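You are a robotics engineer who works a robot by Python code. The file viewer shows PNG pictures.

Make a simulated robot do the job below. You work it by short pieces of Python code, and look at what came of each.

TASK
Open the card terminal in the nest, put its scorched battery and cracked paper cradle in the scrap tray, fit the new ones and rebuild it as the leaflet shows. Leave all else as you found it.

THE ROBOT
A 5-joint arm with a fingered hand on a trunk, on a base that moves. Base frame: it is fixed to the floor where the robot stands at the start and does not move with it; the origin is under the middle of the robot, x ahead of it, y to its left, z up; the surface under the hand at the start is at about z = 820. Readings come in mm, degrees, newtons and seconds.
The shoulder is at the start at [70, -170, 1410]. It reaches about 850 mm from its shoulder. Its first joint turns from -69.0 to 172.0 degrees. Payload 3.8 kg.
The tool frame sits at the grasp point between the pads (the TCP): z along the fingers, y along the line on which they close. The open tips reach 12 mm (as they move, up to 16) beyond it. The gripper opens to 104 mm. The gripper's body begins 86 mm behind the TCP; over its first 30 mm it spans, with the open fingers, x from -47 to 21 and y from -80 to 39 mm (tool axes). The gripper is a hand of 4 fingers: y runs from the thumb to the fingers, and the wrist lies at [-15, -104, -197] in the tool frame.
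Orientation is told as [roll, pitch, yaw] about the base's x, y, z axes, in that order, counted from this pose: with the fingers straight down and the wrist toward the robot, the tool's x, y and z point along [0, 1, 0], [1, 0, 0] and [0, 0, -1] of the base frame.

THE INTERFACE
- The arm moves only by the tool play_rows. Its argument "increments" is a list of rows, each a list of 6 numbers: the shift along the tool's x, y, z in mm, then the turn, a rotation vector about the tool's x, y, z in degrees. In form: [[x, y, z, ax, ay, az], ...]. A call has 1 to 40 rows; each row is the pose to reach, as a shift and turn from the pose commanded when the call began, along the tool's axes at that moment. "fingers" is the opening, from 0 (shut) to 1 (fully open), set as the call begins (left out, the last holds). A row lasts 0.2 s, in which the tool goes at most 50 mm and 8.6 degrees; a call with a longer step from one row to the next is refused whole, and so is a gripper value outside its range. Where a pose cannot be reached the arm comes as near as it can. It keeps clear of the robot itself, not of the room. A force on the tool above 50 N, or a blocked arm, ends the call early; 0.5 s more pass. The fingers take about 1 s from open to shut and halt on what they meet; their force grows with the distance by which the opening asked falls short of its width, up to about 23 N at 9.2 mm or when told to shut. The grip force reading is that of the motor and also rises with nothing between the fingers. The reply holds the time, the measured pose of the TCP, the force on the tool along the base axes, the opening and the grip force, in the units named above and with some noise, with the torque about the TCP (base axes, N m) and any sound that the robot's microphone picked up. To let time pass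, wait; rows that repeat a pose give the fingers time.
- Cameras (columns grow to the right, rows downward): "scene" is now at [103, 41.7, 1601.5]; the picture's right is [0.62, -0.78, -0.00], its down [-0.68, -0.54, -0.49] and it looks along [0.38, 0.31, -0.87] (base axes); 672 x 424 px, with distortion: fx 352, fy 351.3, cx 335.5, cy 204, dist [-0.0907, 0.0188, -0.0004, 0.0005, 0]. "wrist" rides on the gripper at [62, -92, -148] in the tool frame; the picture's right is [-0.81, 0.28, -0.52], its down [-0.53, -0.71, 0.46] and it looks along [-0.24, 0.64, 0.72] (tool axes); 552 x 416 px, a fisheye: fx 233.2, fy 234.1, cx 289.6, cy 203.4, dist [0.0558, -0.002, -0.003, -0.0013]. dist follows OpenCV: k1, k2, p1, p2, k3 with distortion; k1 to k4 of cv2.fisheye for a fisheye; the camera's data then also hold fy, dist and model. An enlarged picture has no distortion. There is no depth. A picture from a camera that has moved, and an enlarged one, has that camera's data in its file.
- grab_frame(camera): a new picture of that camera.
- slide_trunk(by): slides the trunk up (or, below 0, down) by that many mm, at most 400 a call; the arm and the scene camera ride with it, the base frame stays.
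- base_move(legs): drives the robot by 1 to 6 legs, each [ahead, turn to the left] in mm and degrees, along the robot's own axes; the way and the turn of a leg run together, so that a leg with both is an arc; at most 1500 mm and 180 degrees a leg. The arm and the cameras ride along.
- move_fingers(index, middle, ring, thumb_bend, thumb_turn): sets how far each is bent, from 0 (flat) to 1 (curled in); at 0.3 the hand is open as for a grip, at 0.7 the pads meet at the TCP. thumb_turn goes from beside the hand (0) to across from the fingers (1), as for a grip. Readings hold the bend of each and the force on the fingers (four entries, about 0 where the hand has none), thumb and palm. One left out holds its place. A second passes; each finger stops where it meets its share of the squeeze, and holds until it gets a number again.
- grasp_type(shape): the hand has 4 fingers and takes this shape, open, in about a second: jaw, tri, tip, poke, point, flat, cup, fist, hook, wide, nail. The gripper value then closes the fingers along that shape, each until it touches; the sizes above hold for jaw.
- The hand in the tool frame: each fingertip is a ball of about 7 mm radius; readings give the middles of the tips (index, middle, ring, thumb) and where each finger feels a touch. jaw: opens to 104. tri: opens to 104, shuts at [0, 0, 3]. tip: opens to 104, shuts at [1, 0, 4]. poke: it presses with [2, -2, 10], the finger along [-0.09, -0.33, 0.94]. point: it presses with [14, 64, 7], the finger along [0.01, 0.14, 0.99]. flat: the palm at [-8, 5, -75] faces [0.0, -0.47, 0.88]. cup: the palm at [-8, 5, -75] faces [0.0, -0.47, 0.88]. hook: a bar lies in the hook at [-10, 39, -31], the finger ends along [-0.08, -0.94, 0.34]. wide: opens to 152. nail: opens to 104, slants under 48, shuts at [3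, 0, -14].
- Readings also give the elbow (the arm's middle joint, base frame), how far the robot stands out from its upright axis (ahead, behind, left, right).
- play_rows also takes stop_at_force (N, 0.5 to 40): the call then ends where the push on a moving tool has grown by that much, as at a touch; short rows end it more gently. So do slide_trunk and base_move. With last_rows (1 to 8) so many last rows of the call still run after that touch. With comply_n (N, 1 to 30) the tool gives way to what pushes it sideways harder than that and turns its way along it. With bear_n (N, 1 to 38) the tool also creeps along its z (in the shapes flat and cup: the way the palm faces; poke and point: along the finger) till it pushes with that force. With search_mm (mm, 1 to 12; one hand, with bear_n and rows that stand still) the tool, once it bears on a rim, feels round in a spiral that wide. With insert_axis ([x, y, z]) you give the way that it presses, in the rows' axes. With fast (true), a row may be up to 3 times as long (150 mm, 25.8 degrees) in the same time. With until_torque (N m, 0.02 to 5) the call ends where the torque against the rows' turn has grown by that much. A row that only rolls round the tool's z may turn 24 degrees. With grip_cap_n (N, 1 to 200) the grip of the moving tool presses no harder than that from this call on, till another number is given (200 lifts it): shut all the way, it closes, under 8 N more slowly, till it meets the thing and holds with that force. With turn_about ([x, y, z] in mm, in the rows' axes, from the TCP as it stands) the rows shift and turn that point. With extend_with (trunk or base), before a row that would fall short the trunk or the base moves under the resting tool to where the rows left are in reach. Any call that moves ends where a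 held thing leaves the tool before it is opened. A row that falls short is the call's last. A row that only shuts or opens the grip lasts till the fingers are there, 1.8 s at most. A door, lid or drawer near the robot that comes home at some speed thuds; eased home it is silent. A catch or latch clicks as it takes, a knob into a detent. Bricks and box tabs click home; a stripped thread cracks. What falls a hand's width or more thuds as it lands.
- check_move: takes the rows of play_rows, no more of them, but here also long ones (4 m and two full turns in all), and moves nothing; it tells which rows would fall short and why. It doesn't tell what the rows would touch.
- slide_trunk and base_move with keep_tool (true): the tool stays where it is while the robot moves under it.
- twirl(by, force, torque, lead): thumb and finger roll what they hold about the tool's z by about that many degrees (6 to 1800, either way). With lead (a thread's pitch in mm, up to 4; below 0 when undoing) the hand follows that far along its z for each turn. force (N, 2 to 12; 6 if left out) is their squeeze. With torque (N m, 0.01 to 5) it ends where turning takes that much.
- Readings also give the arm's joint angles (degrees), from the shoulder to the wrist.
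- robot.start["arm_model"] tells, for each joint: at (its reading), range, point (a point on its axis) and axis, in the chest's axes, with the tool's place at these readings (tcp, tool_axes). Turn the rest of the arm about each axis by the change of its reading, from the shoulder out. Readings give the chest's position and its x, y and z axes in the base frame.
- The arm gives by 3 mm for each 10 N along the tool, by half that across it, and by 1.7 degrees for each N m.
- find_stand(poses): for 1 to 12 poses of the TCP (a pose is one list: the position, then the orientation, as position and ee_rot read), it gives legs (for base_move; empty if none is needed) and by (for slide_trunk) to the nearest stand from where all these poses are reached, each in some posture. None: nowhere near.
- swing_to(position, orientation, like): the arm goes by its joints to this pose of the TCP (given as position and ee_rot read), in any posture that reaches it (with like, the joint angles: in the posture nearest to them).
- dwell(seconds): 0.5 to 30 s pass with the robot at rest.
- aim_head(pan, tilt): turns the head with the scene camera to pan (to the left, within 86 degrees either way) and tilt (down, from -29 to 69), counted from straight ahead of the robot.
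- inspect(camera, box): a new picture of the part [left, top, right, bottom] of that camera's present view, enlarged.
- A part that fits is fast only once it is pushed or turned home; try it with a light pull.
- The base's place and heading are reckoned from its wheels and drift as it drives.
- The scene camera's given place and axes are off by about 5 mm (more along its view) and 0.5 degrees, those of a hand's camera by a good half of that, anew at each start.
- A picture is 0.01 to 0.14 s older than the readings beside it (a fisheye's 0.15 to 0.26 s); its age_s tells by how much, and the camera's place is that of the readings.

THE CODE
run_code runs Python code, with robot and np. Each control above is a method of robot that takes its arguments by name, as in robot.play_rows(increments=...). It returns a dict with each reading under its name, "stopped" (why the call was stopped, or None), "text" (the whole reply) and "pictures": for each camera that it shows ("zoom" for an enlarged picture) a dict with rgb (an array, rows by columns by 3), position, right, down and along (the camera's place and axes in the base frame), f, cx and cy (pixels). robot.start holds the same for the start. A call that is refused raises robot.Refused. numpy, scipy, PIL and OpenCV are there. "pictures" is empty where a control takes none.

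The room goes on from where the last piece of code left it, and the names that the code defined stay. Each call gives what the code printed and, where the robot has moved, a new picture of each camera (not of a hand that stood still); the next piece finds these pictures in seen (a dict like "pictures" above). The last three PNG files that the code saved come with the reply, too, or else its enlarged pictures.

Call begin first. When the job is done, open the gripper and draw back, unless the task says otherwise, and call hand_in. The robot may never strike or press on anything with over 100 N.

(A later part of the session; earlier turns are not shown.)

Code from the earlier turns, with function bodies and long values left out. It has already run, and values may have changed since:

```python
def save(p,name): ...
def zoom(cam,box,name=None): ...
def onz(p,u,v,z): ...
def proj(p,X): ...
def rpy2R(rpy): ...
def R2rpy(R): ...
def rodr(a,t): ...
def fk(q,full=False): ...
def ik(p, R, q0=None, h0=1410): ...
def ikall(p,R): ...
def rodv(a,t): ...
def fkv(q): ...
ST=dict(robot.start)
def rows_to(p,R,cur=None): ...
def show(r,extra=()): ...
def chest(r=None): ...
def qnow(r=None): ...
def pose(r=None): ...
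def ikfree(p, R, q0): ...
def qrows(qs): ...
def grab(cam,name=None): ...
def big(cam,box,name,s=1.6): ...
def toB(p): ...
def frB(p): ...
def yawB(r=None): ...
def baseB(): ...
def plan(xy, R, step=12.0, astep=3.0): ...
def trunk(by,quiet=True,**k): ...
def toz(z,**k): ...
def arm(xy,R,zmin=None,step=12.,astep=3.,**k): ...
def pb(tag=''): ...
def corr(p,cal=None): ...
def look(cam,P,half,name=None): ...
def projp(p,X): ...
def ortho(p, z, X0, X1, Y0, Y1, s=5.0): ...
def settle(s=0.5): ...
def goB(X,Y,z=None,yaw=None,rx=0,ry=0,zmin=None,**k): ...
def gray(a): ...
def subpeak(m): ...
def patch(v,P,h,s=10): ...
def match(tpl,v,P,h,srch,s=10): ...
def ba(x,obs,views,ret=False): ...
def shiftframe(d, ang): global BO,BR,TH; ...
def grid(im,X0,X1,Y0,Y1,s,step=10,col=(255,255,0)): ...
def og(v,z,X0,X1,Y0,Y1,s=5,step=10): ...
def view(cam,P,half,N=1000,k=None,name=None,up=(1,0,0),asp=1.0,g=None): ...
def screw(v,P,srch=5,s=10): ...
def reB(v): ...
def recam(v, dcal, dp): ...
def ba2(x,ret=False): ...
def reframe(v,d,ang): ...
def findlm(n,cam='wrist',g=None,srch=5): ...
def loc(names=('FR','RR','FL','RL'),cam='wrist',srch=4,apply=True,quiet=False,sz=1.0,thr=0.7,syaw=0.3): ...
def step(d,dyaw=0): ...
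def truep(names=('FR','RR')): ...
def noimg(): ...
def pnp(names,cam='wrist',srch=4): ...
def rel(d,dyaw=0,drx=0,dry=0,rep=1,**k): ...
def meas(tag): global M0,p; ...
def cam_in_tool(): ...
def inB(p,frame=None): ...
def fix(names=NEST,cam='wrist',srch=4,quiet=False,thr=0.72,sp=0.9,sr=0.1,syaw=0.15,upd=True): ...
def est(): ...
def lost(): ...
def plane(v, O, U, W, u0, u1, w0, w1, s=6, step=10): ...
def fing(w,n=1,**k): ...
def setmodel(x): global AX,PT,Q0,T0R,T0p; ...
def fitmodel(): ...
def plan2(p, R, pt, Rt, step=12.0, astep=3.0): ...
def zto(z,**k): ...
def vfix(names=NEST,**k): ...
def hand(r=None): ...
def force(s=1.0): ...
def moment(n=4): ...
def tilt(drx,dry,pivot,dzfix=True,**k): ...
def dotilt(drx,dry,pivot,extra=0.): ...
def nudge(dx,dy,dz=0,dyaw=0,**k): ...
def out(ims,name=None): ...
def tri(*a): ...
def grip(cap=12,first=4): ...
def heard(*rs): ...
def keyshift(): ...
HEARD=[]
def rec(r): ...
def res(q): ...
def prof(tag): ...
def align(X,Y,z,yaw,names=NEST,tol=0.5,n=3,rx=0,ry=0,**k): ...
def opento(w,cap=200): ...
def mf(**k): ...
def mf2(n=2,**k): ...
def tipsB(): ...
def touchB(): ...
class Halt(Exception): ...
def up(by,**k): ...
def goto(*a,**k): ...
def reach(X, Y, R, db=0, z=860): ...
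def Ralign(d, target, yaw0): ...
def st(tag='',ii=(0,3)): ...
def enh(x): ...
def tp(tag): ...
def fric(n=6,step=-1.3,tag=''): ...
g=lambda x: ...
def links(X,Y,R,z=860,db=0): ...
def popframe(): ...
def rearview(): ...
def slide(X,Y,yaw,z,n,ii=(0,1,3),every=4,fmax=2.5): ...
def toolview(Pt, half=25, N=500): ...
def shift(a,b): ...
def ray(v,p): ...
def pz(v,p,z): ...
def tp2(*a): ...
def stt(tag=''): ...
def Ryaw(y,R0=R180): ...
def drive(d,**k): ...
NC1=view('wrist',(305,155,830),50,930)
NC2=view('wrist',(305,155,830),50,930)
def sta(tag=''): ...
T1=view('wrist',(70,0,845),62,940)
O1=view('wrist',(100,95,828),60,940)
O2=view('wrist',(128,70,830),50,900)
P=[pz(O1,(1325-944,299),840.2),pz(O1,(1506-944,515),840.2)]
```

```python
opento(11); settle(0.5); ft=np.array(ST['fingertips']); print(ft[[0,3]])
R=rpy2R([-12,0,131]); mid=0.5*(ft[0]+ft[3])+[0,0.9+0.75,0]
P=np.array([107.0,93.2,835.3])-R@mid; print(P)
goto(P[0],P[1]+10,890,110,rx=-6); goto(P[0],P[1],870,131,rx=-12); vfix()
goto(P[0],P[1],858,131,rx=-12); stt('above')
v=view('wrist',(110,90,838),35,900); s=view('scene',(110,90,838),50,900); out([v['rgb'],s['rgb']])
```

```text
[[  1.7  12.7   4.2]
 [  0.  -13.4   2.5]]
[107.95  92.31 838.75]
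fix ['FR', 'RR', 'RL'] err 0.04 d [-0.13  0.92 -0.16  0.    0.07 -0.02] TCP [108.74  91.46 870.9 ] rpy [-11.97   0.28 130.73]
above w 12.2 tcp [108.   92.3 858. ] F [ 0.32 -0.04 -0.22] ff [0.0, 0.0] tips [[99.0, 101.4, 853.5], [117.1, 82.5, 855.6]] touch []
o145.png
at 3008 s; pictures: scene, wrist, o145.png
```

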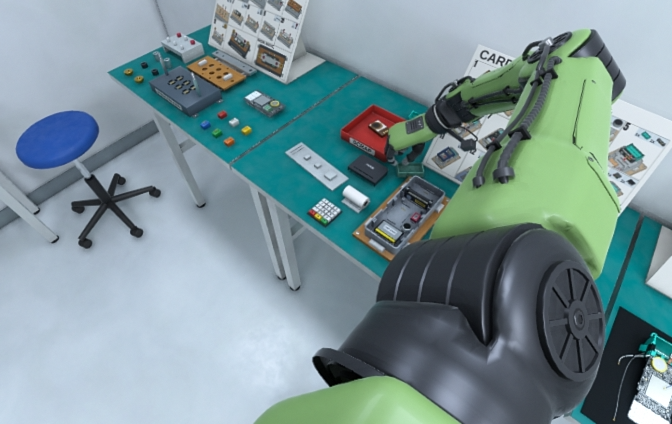

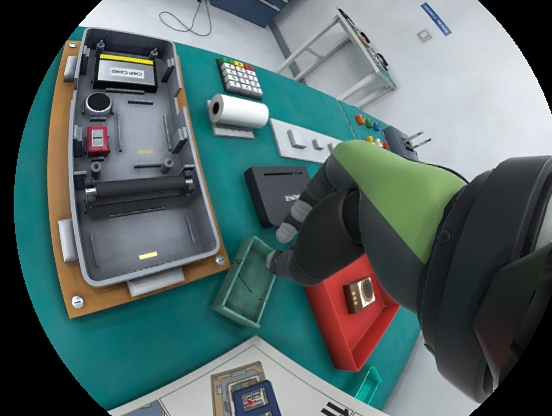

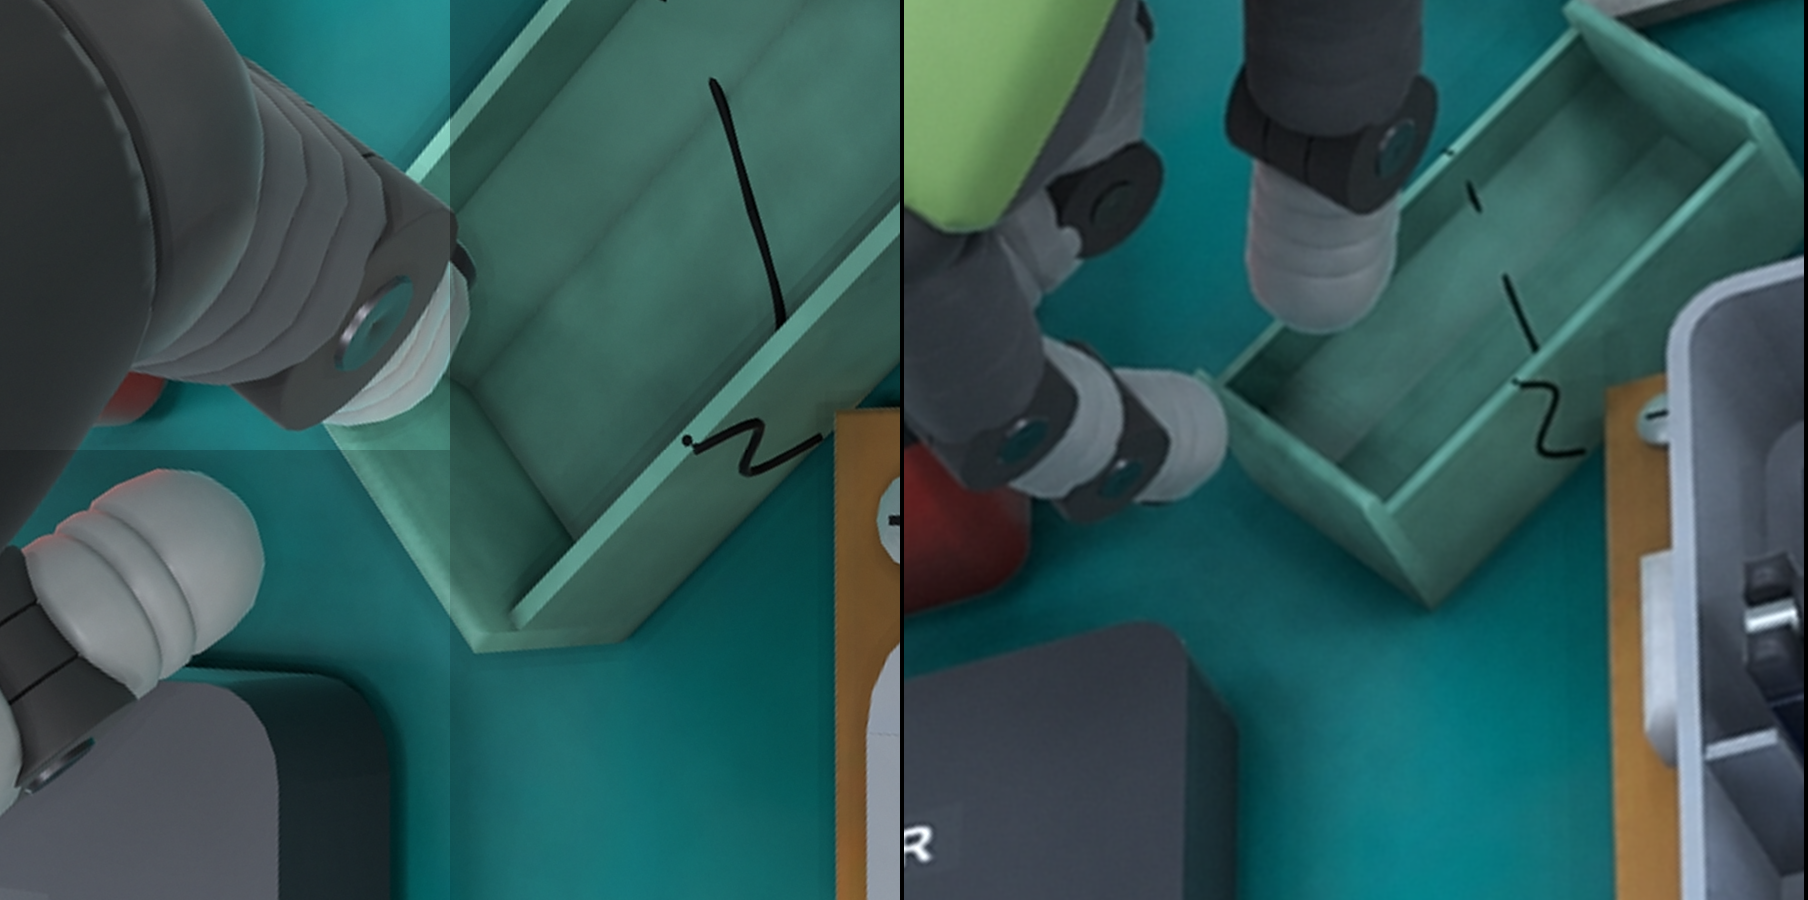

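```python
zto(839,stop_at_force=2); stt('in')
grip(5,3); stt('g')
up(6,stop_at_force=3); stt('up'); a=view('wrist',(122,76,838),45,900)
up(40); stt('up'); b=view('wrist',(122,76,878),45,900)
out([a['rgb'],b['rgb']])
```

```text
in w 12.2 tcp [108.   92.3 839. ] F [ 0.45 -0.07 -0.24] ff [0.0, 0.0] tips [[99.0, 101.4, 834.5], [117.1, 82.5, 836.6]] touch []
w 0.0 ff 4.5 [5.2, 0.0, 0.1, 0.1, 5.3, 0.0] tips [[0.8, 5.3, 4.3], [-9.0, -3.0, -56.2], [-24.9, -4.9, -63.8], [0.9, -7.2, 2.6]] F [0.5, 0.9, -0.1] M [0.0, -0.01, 0.0]
touch [[1.1, 0.4, 4.3], None, None, [0.3, -2.0, 3.1]] F [ 0.07 -0.08  0.19]
g w 0.0 tcp [108.   92.3 839. ] F [-0.1  -0.2  -0.19] ff [5.3, 5.3] tips [[104.6, 96.4, 834.6], [112.4, 86.7, 836.3]] touch [[107.3, 92.8, 834.8], None, None, [109.8, 91.4, 836.8]]
up w 0.0 tcp [108.   92.3 845. ] F [-0.15  0.27 -0.18] ff [5.3, 5.4] tips [[104.6, 96.4, 840.6], [112.4, 86.7, 842.3]] touch [[106.9, 92.3, 840.9], None, None, [110.4, 91.8, 841.5]]
up w 0.0 tcp [108.   92.3 885. ] F [0.09 0.25 0.11] ff [5.3, 5.3] tips [[104.6, 96.4, 880.6], [112.4, 86.7, 882.3]] touch [[107.2, 93.4, 880.7], None, None, [109.8, 90.8, 881.6]]
o146.png
at 3018 s; pictures: scene, wrist, o146.png
```

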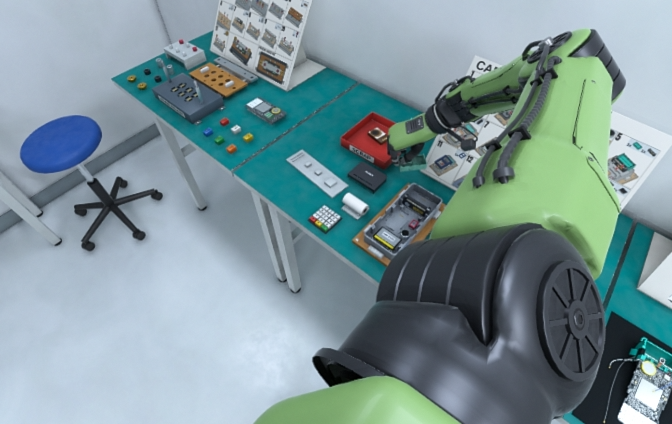

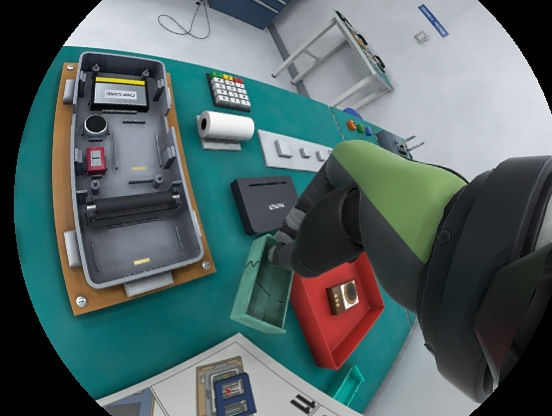

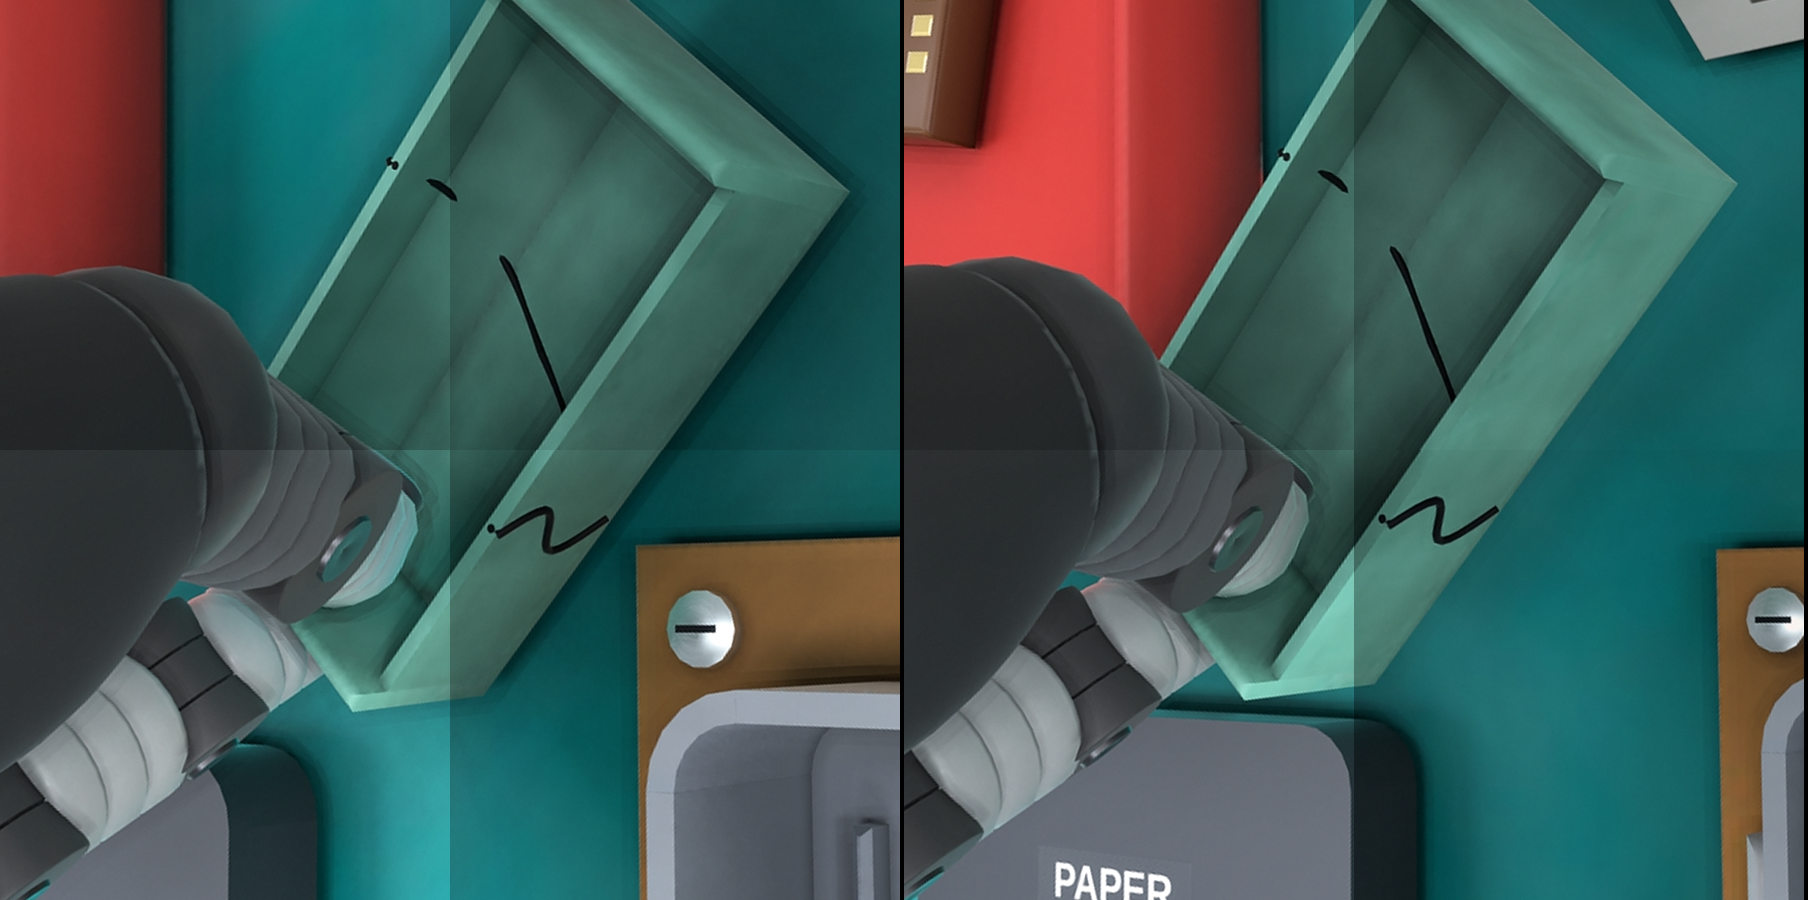

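```python
for y in (82,90): print(reach(147,243,rpy2R([-10,0,y]),0,842))
goto(110,150,890,105,rx=-12,step=10); goto(147,243,888,82,rx=-10,step=10); stt()
zto(855,stop_at_force=2)
a=view('wrist',(160,215,830),75,900)
up(-16,stop_at_force=1.2); stt('down')
b=view('wrist',(160,215,830),75,900)
out([a['rgb'],b['rgb']])
```

```text
(array([-62., 116.,  59.,  15., 120.]), 1158, True)
(array([-57., 114.,  57.,  23., 111.]), 1134, True)
 w 0.0 tcp [147. 243. 888.] F [0.27 0.07 0.09] ff [5.2, 5.2] tips [[147.7, 248.3, 883.6], [145.6, 235.9, 885.3]] touch [[146.9, 243.0, 883.3], None, None, [147.2, 240.8, 884.3]]
t 3030.4 pos [636.6, 454.1, 843.0] rot [-10.2, -0.5, 90.9] F [-0.8, -1.5, 1.3] w 0.0 h 1154.9 q [-61.0, 115.7, 58.7, 15.3, 118.9] stop the force on the tool changed by as much as was asked; the commanded pose is now the measured one
down w 0.0 tcp [147.  243.  840.6] F [-1.02  0.26  1.06] ff [5.3, 5.3] tips [[147.5, 248.3, 835.6], [145.6, 235.9, 837.9]] touch [[146.8, 243.9, 836.0], None, None, [147.0, 242.2, 836.4]]
o147.png
at 3031 s; pictures: scene, wrist, o147.png
```

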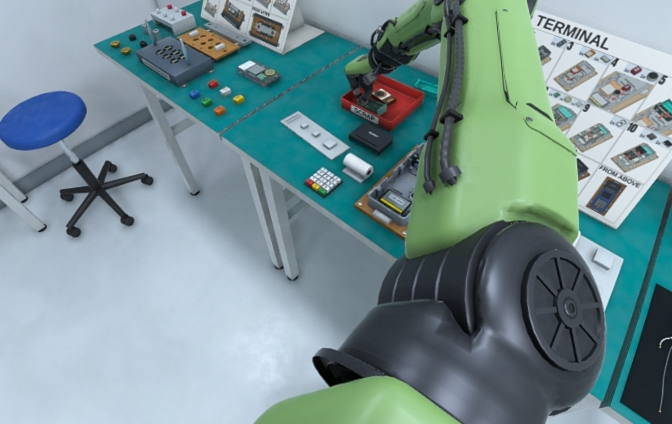

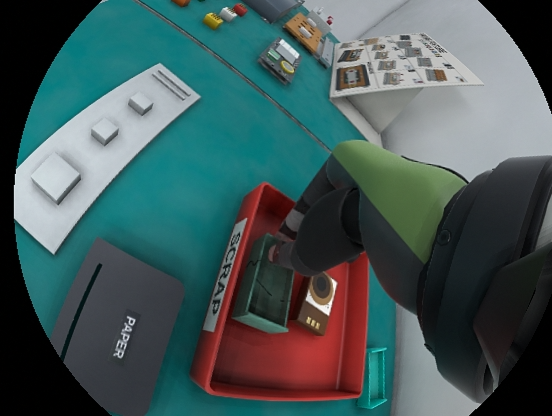

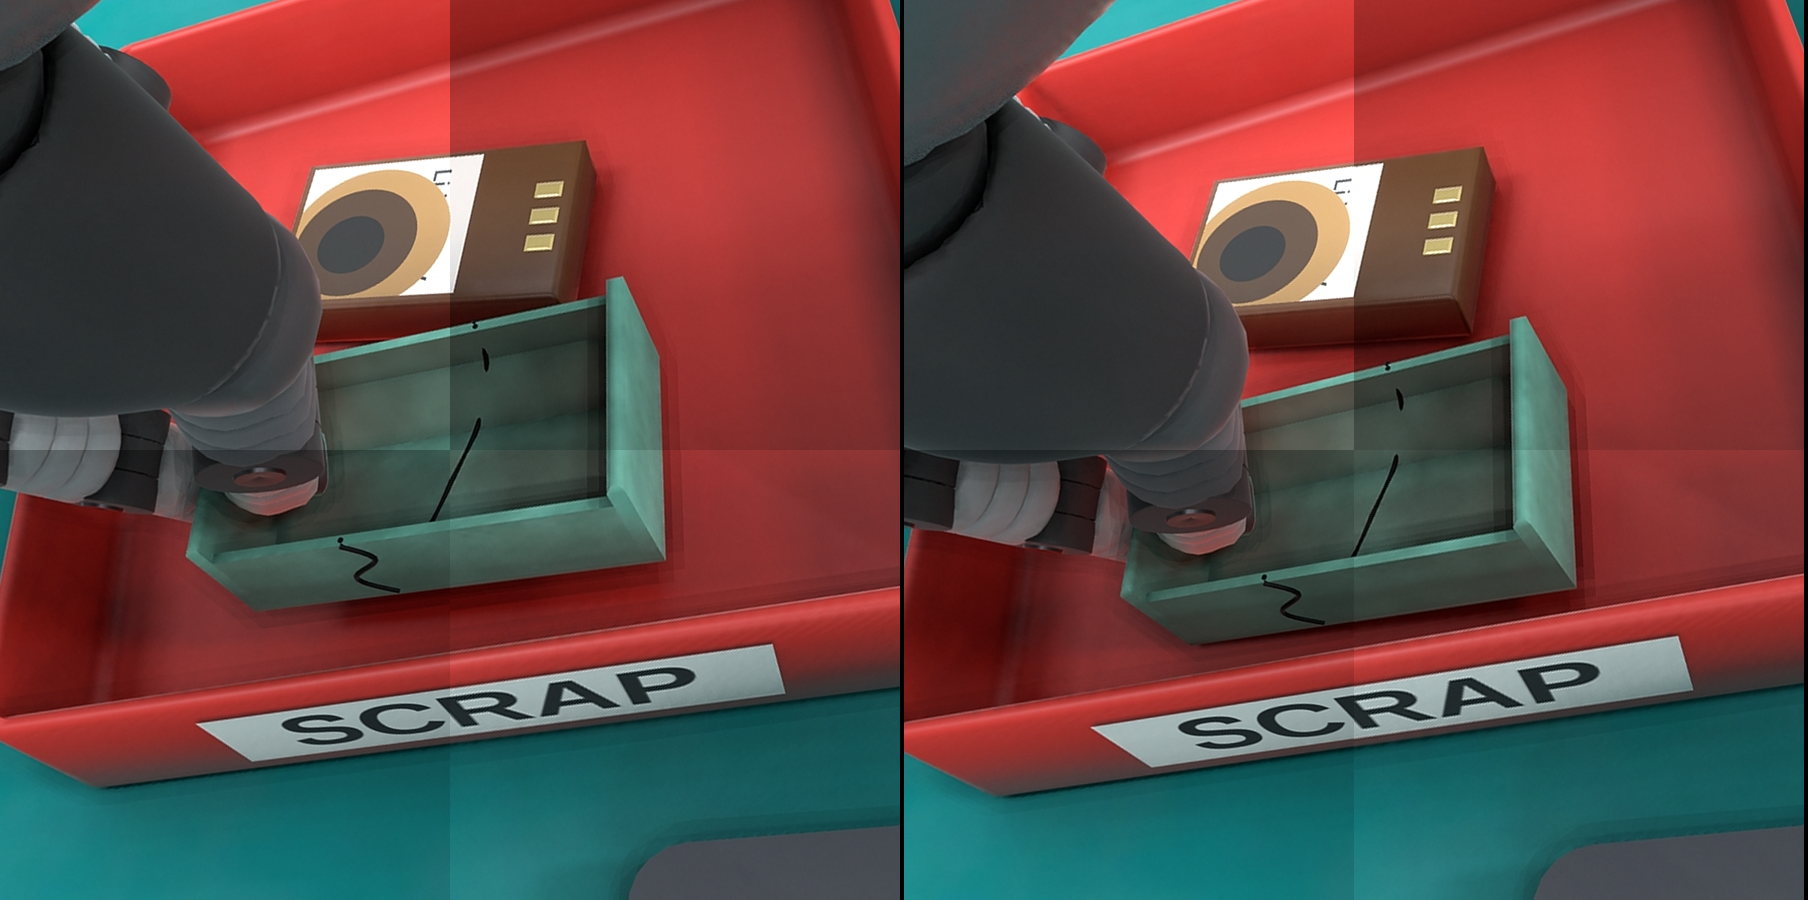

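```python
opento(12); stt('open'); up(45)
TR=view('wrist',(180,215,830),85,900)
print(ST['stands out'],baseB(),ST['chest position'])
def reachH(X,Y,R,base,z=840):
    # base=(Xb,Yb,heading) in bench frame
    b0=baseB(); dh=np.radians(base[2]-b0[2]); Rz=rodr(np.array([0,0,1.]),-dh)
    p=np.r_[b0[:2],0]+Rz@(np.array([X,Y,z])-np.r_[base[:2],0]); Rr=Rz@R
    q,h,ok=reach(p[0],p[1],Rr,0,z); L=np.array(links(p[0],p[1],Rr,z)[1],float)
    L=(L-np.r_[b0[:2],0])@Rz+np.r_[base[:2],0]
    return q,h,ok,np.round(L).astype(int).tolist()
for yaw,rx,ry in [(11,0,0),(11,0,-15),(25,0,0),(25,-15,0)]:
  for h in (92,75,60,45,30):
    for Yb in (-280,-150,0,150,300):
        r=reachH(313,153,rpy2R([rx,ry,yaw]),(-498,Yb,h))
        if r[2]: print(yaw,rx,ry,'h',h,'Yb',Yb,r)
out([TR['rgb']])
```

```text
open w 10.9 tcp [147.  243.  840.6] F [-0.06  0.14  0.07] ff [0.0, 0.1] tips [[149.5, 256.1, 835.3], [145.5, 229.0, 838.0]] touch []
[533.0, 272.0, 309.0, 709.0] [-497.59 -277.82   92.63] [77.3, -157.3, 1201.8]
11 0 0 h 75 Yb 300 (array([-61.,  73.,  36.,  20., 129.]), 1269, True, [[-316, 324, 1268], [-18, 173, 1195], [214, 119, 1037], [246, 125, 993]])
11 0 -15 h 92 Yb 0 (array([-59.,  75.,  58., -22., 141.]), 1291, True, [[-331, 76, 1291], [0, 28, 1221], [167, 110, 1004], [209, 118, 969]])
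11 0 -15 h 75 Yb 150 (array([-10.,  53.,  27.,   0.,  82.]), 1390, True, [[-316, 174, 1390], [-56, 96, 1182], [167, 110, 1003], [209, 118, 969]])
11 0 -15 h 75 Yb 300 (array([-19.,  56.,   6.,  26.,  90.]), 1342, True, [[-316, 324, 1341], [-50, 219, 1154], [167, 109, 1003], [209, 118, 969]])
11 0 -15 h 60 Yb 150 (array([-58., 100.,  77., -24., 139.]), 1215, True, [[-316, 126, 1215], [9, 19, 1223], [167, 110, 1004], [209, 118, 969]])
11 0 -15 h 60 Yb 300 (array([-35.,  70.,  53.,  -3., 100.]), 1289, True, [[-316, 276, 1288], [-58, 81, 1177], [167, 109, 1004], [209, 118, 969]])
11 0 -15 h 45 Yb 300 (array([-50., 102.,  74., -11., 126.]), 1166, True, [[-328, 229, 1166], [-40, 48, 1191], [167, 110, 1004], [209, 118, 969]])
11 0 -15 h 30 Yb 300 (array([-53., 131.,  76.,  -6., 145.]), 1069, True, [[-353, 189, 1069], [-53, 67, 1180], [167, 110, 1004], [209, 118, 969]])
25 0 0 h 92 Yb 150 (array([-55.,  64.,  24.,  28., 120.]), 1289, True, [[-331, 226, 1288], [-21, 134, 1178], [225, 96, 1037], [254, 110, 993]])
25 0 0 h 75 Yb 150 (array([-61.,  84.,  50.,  12., 127.]), 1264, True, [[-316, 174, 1264], [8, 73, 1222], [225, 95, 1037], [255, 109, 993]])
25 0 0 h 75 Yb 300 (array([-55.,  72.,  25.,  36., 113.]), 1246, True, [[-316, 324, 1246], [-20, 175, 1161], [225, 95, 1037], [254, 109, 993]])
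25 0 0 h 60 Yb 150 (array([-65., 106.,  61.,   8., 137.]), 1213, True, [[-316, 126, 1213], [18, 51, 1228], [224, 96, 1037], [255, 110, 993]])
25 0 0 h 60 Yb 300 (array([-58.,  90.,  46.,  24., 119.]), 1219, True, [[-316, 276, 1219], [-12, 121, 1194], [225, 96, 1037], [254, 109, 993]])
25 0 0 h 45 Yb 150 (array([-65., 130.,  63.,  11., 147.]), 1146, True, [[-328, 79, 1146], [5, 45, 1212], [225, 96, 1037], [254, 110, 993]])
25 0 0 h 45 Yb 300 (array([-60., 112.,  56.,  21., 129.]), 1151, True, [[-328, 229, 1151], [-16, 96, 1190], [225, 96, 1037], [255, 110, 993]])
25 0 0 h 30 Yb 300 (array([-56., 136.,  54.,  32., 140.]), 1025, True, [[-353, 189, 1024], [-43, 95, 1136], [225, 96, 1037], [254, 110, 993]])
25 -15 0 h 75 Yb 300 (array([-61.,  74.,  42.,   9., 109.]), 1285, True, [[-316, 324, 1285], [-17, 174, 1214], [203, 142, 1034], [237, 146, 992]])
o148.png
at 3035 s; pictures: scene, wrist, o148.png
```

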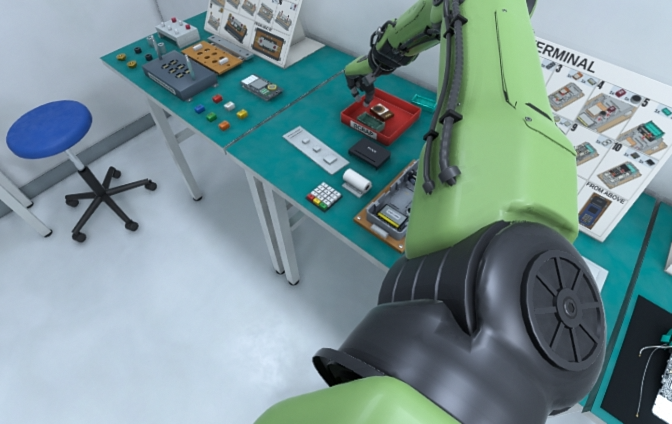

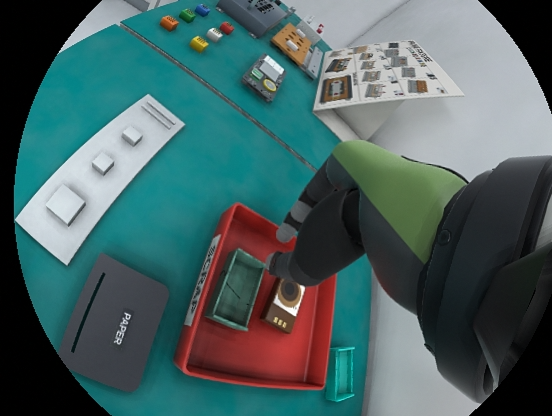

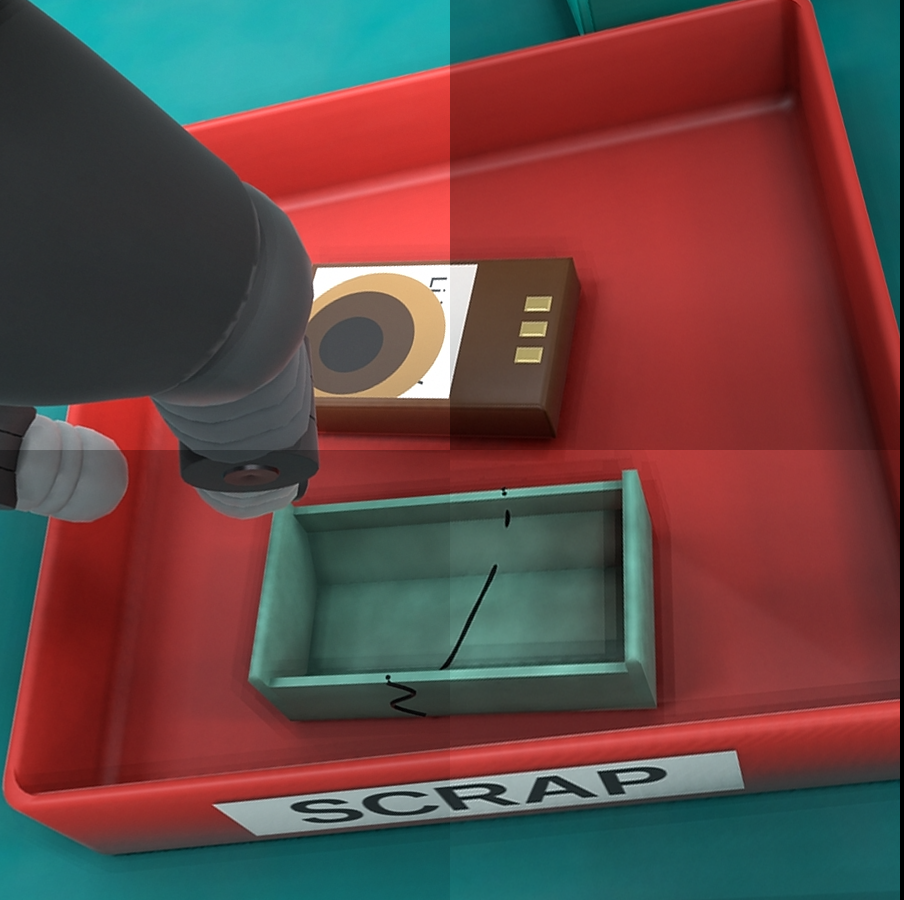

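```python
def dleaf(p):
    # distance of a point to the leaflet's left edge region
    p=np.array(p,float); zz=np.clip(p[2],820,1100); a=np.array([171,62,820.]); b=np.array([246,62,1100.]); t=np.clip((p-a)@(b-a)/((b-a)@(b-a)),0,1); e=a+t*(b-a)
    if p[1]<62: e[1]=p[1]
    return np.linalg.norm(p-e)
b0=baseB(); hd=np.radians(b0[2])
for name,(X,Y) in (('width',(313,153)),('rear',(329,156))):
  res=[]
  for db in range(200,520,40):
    for yaw in (5,11,18,25):
      for rx in (0,-10,-20):
        for ry in (0,-5,-10,-15,-20):
            R=rpy2R([rx,ry,yaw]); q,h,ok=reach(X,Y,R,db,836)
            if ok and h<1420:
                L=np.array(links(X,Y,R,836,db)[1]); w=np.array([X,Y,836])+R@[-15,-104,-197]
                res.append((abs(ry)+0.4*abs(rx)+0.7*abs(yaw-11),db,yaw,rx,ry,q.tolist(),h,w.round().tolist(),round(dleaf(w))))
  res.sort()
  print(name); [print('  ',r) for r in res[:8]]
g=inB({**grab('scene'),'cam':'scene'})
s=robot.grab_frame(camera='scene')['pictures']['scene']; print(s.keys())
```

```text
width
   (0.0, 480, 11, 0, 0, [-64.0, 65.0, 20.0, 29.0, 138.0], 1239, [214.0, 118.0, 1033.0], 58)
   (4.8999999999999995, 400, 18, 0, 0, [-64.0, 70.0, 30.0, 22.0, 136.0], 1257, [219.0, 107.0, 1033.0], 45)
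   (4.8999999999999995, 440, 18, 0, 0, [-61.0, 67.0, 22.0, 29.0, 132.0], 1248, [219.0, 107.0, 1033.0], 45)
   (5.0, 400, 11, 0, -5, [-62.0, 68.0, 36.0, 8.0, 139.0], 1283, [197.0, 115.0, 1023.0], 60)
   (5.0, 440, 11, 0, -5, [-57.0, 64.0, 27.0, 15.0, 133.0], 1284, [197.0, 115.0, 1023.0], 60)
   (9.799999999999999, 320, 25, 0, 0, [-65.0, 76.0, 36.0, 19.0, 136.0], 1251, [225.0, 95.0, 1033.0], 34)
   (9.799999999999999, 360, 25, 0, 0, [-61.0, 72.0, 31.0, 23.0, 131.0], 1254, [225.0, 95.0, 1033.0], 34)
   (9.799999999999999, 400, 25, 0, 0, [-59.0, 68.0, 24.0, 30.0, 127.0], 1250, [225.0, 95.0, 1033.0], 34)
rear
   (4.8999999999999995, 440, 18, 0, 0, [-63.0, 69.0, 17.0, 35.0, 135.0], 1209, [235.0, 110.0, 1033.0], 48)
   (4.8999999999999995, 480, 18, 0, 0, [-62.0, 68.0, 4.0, 47.0, 134.0], 1161, [235.0, 110.0, 1033.0], 48)
   (5.0, 400, 11, 0, -5, [-64.0, 70.0, 34.0, 12.0, 142.0], 1256, [213.0, 118.0, 1023.0], 57)
   (5.0, 440, 11, 0, -5, [-60.0, 66.0, 25.0, 18.0, 137.0], 1253, [213.0, 118.0, 1023.0], 57)
   (9.799999999999999, 360, 25, 0, 0, [-63.0, 74.0, 26.0, 29.0, 134.0], 1222, [241.0, 98.0, 1033.0], 39)
   (9.799999999999999, 400, 25, 0, 0, [-61.0, 71.0, 19.0, 35.0, 130.0], 1211, [241.0, 98.0, 1033.0], 39)
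   (9.799999999999999, 440, 25, 0, 0, [-60.0, 69.0, 8.0, 46.0, 128.0], 1179, [241.0, 98.0, 1033.0], 39)
   (9.899999999999999, 360, 18, 0, -5, [-60.0, 72.0, 33.0, 14.0, 136.0], 1256, [219.0, 104.0, 1023.0], 43)
dict_keys(['position', 'right', 'down', 'along', 'f', 'cx', 'cy', 'fy', 'dist', 'model', 'age_s', 'rgb'])
at 3035 s; pictures: none, as the robot has not moved
```

```python
import cv2
g=inB({**s,'cam':'scene'})
def floorpt(p,z=0):
    u=cv2.undistortPoints(np.array([[p]],float),np.array([[s['f'],0,s['cx']],[0,s['fy'],s['cy']],[0,0,1]]),np.array(s['dist']))[0,0]
    d=g['along']+g['right']*u[0]+g['down']*u[1]; return g['position']+d*(z-g['position'][2])/d[2]
for p in [(85,190),(50,208),(77,240),(134,228),(150,183),(112,163),(292,280),(195,202),(47,232)]: print(p,floorpt(p,20).round())
print(reach(310.7,165,rpy2R([0,-4,11]),440,836),links(310.7,165,rpy2R([0,-4,11]),836,440))
for X,Y,y,ry in [(200,200,40,0),(150,200,50,0),(250,190,25,-3),(290,175,14,-4),(130,110,60,0),(130,90,50,0),(130,90,30,0),(130,90,11,0),(130,90,0,0)]:
    print(X,Y,y,reach(X,Y,rpy2R([0,ry,y]),440,890))
```

```text
(85, 190) [-435. 1614.   20.]
(50, 208) [-622. 1643.   20.]
(77, 240) [-608. 1330.   20.]
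(134, 228) [-378. 1174.   20.]
(150, 183) [-166. 1376.   20.]
(112, 163) [-233. 1690.   20.]
(292, 280) [-60. 398.  20.]
(195, 202) [ -81. 1076.   20.]
(47, 232) [-695. 1498.   20.]
(array([-60.,  66.,  31.,  13., 136.]), 1281, True) (array([-60.,  66.,  31.,  13., 136.]), [[-353, 239, 1281], [-38, 148, 1186], [198, 128, 1026], [233, 135, 984]])
200 200 40 (array([-40.,  52.,  27.,  26.,  91.]), 1461, True)
150 200 50 (array([-35.,  46.,  24.,  32.,  77.]), 1502, True)
250 190 25 (array([-41.,  55.,  25.,  18., 106.]), 1428, True)
290 175 14 (array([-54.,  62.,  32.,  11., 127.]), 1372, True)
130 110 60 (array([-217.,  136.,   -4.,  -58.,  248.]), 1459, False)
130 90 50 (array([-211.,  138.,    5.,  -57.,  251.]), 1478, False)
130 90 30 (array([ -21.,   40.,  346., -313.,   81.]), 1499, False)
130 90 11 (array([ -70.,   72.,  287., -235.,  147.]), 894, False)
130 90 0 (array([ -77.,   71.,  286., -236.,  159.]), 871, False)
at 3035 s; pictures: none, as the robot has not moved
```

```python
for X,Y,y,db in [(100,50,70,0),(130,110,50,200),(190,170,35,350)]: print(reach(X,Y,rpy2R([0,0,y]),db,885))
opento(60)
goto(120,150,888,80); goto(100,50,888,70)
drive(200)
goto(130,110,885,50); print(ST['chest position'])
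drive(150)
goto(190,170,885,35); print(ST['chest position'])
drive(90)
goto(230,200,885,25)
N3=view('wrist',(313,153,830),55,900)
out([N3['rgb'],og(N3,840.2,270,360,100,200,s=9,step=10)])
```

```text
(array([-53.,  80.,  79.,  -3.,  99.]), 1367, True)
(array([-44.,  56.,  62.,  -1.,  89.]), 1468, True)
(array([-43.,  54.,  44.,   7.,  99.]), 1465, True)
t 3047.8 pos [581.8, 453.3, 889.2] rot [-0.2, -0.6, 78.6] F [0.3, 1.2, 0.2] w 58.3 h 1372.1 q [-52.0, 79.5, 78.8, -2.8, 97.3] stop None
base [-505.68  -73.6    92.73]
[38.8, 39.0, 1468.3]
t 3055.0 pos [610.9, 467.5, 887.3] rot [0.1, -0.1, 58.6] F [0.0, -0.1, 0.3] w 58.3 h 1469.2 q [-43.5, 56.1, 61.6, -1.1, 88.8] stop None
base [-515.66   75.91   92.73]
[10.4, 188.3, 1465.5]
t 3061.9 pos [672.3, 478.5, 883.3] rot [0.2, -0.1, 43.6] F [-0.8, -0.9, -0.1] w 58.3 h 1465.2 q [-42.1, 53.5, 42.5, 8.3, 98.0] stop None
base [-517.98  169.57   92.83]
o149.png
at 3066 s; pictures: scene, wrist, o149.png
```

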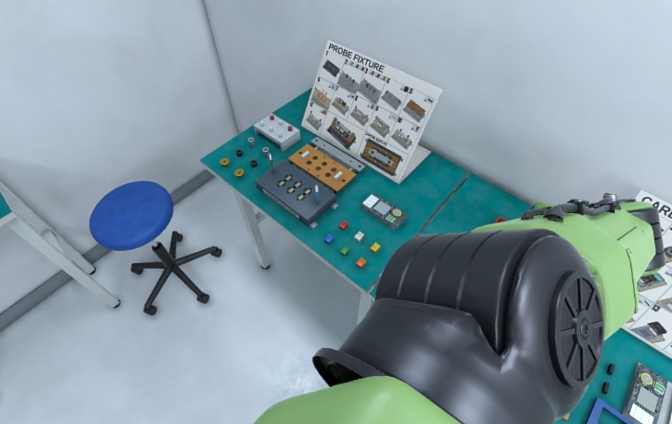

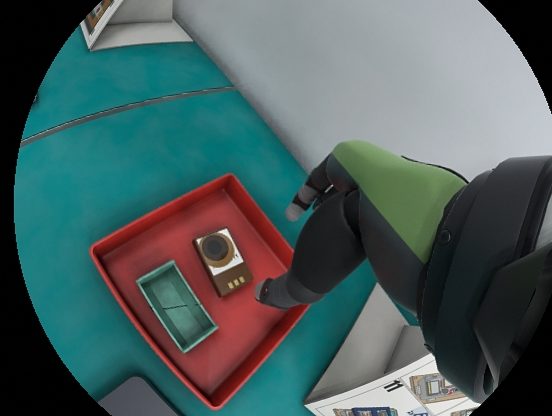

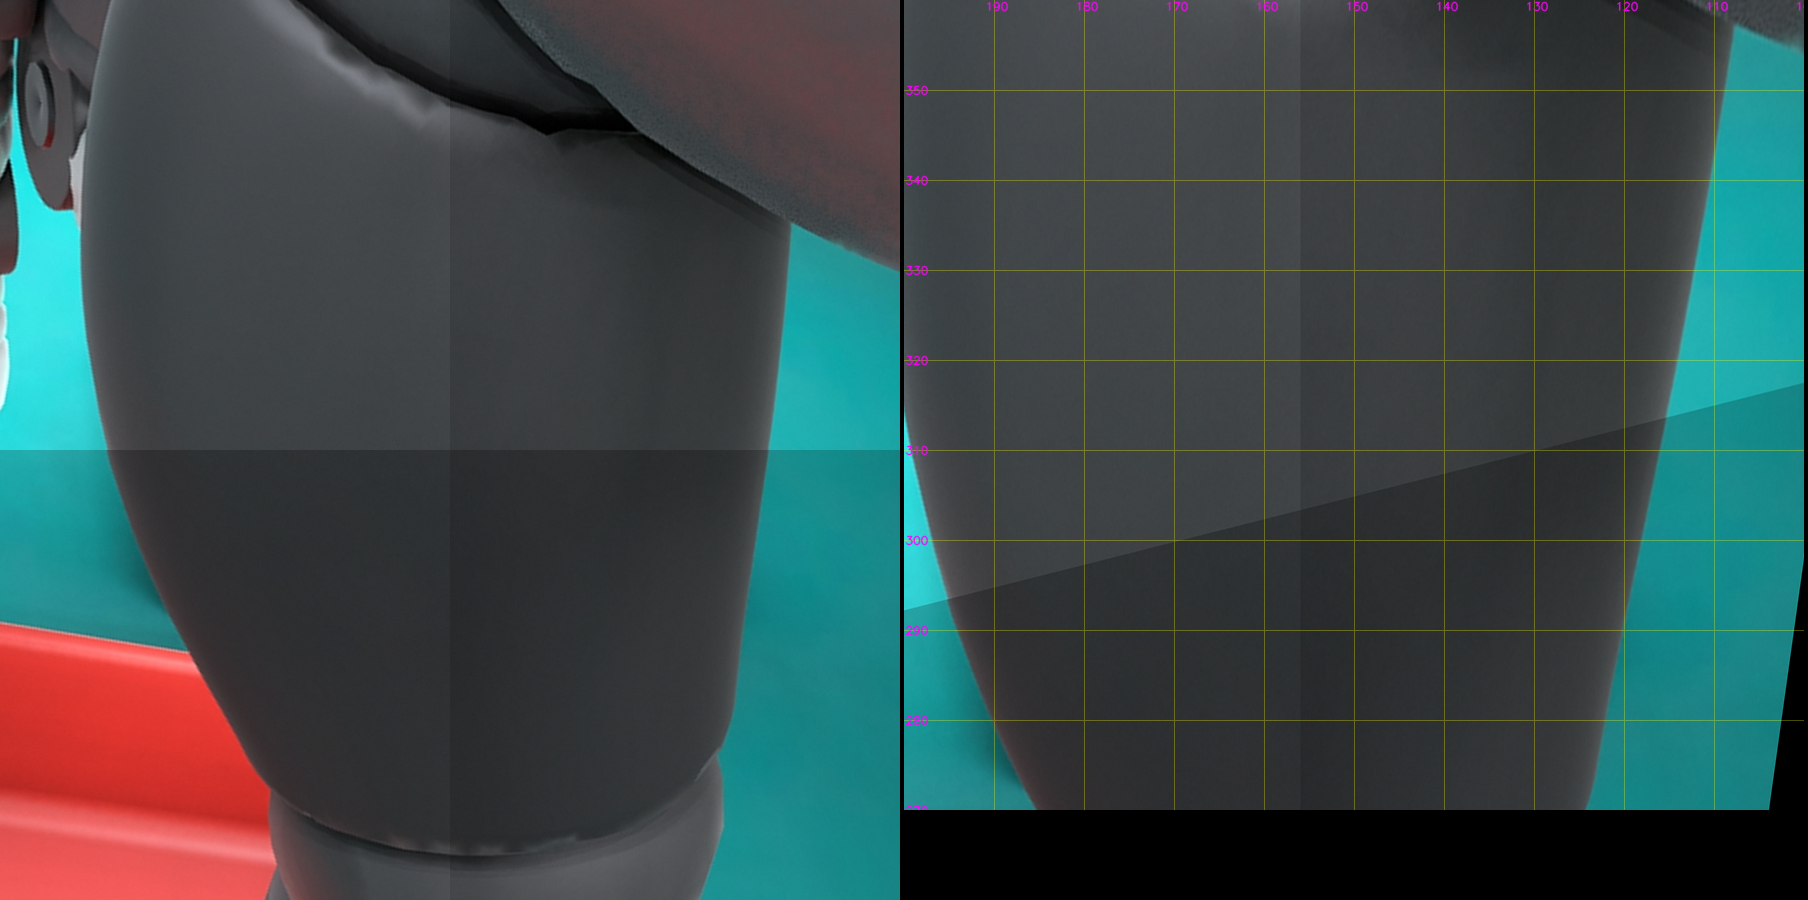

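```python
print('rear edge',pz(NC1,(5,20),819.6),pz(NC2,(201,130),819.6),pz(NC2,(925,66),819.6))
L1=view('wrist',(190,62,880),110,900)
goto(265,225,885,20,ry=-3)
L2=view('wrist',(190,62,880),110,900)
W1=view('wrist',(380,300,840),90,900)
rec(robot.aim_head(pan=-86,tilt=40)); s1=view('scene',(250,100,950),220,900)
print(L1['position'],L2['position'])
out([L1['rgb'],L2['rgb']],'l1.png'); out([W1['rgb'],s1['rgb']],'l2.png')
```

```text
rear edge [393.96 216.73 819.6 ] [392.42 193.62 819.6 ] [391.54  92.29 819.6 ]
[ 118.66  212.11 1034.8 ] [ 149.19  244.98 1032.45]
l1.png
l2.png
at 3070 s; pictures: scene, wrist, l1.png, l2.png
```

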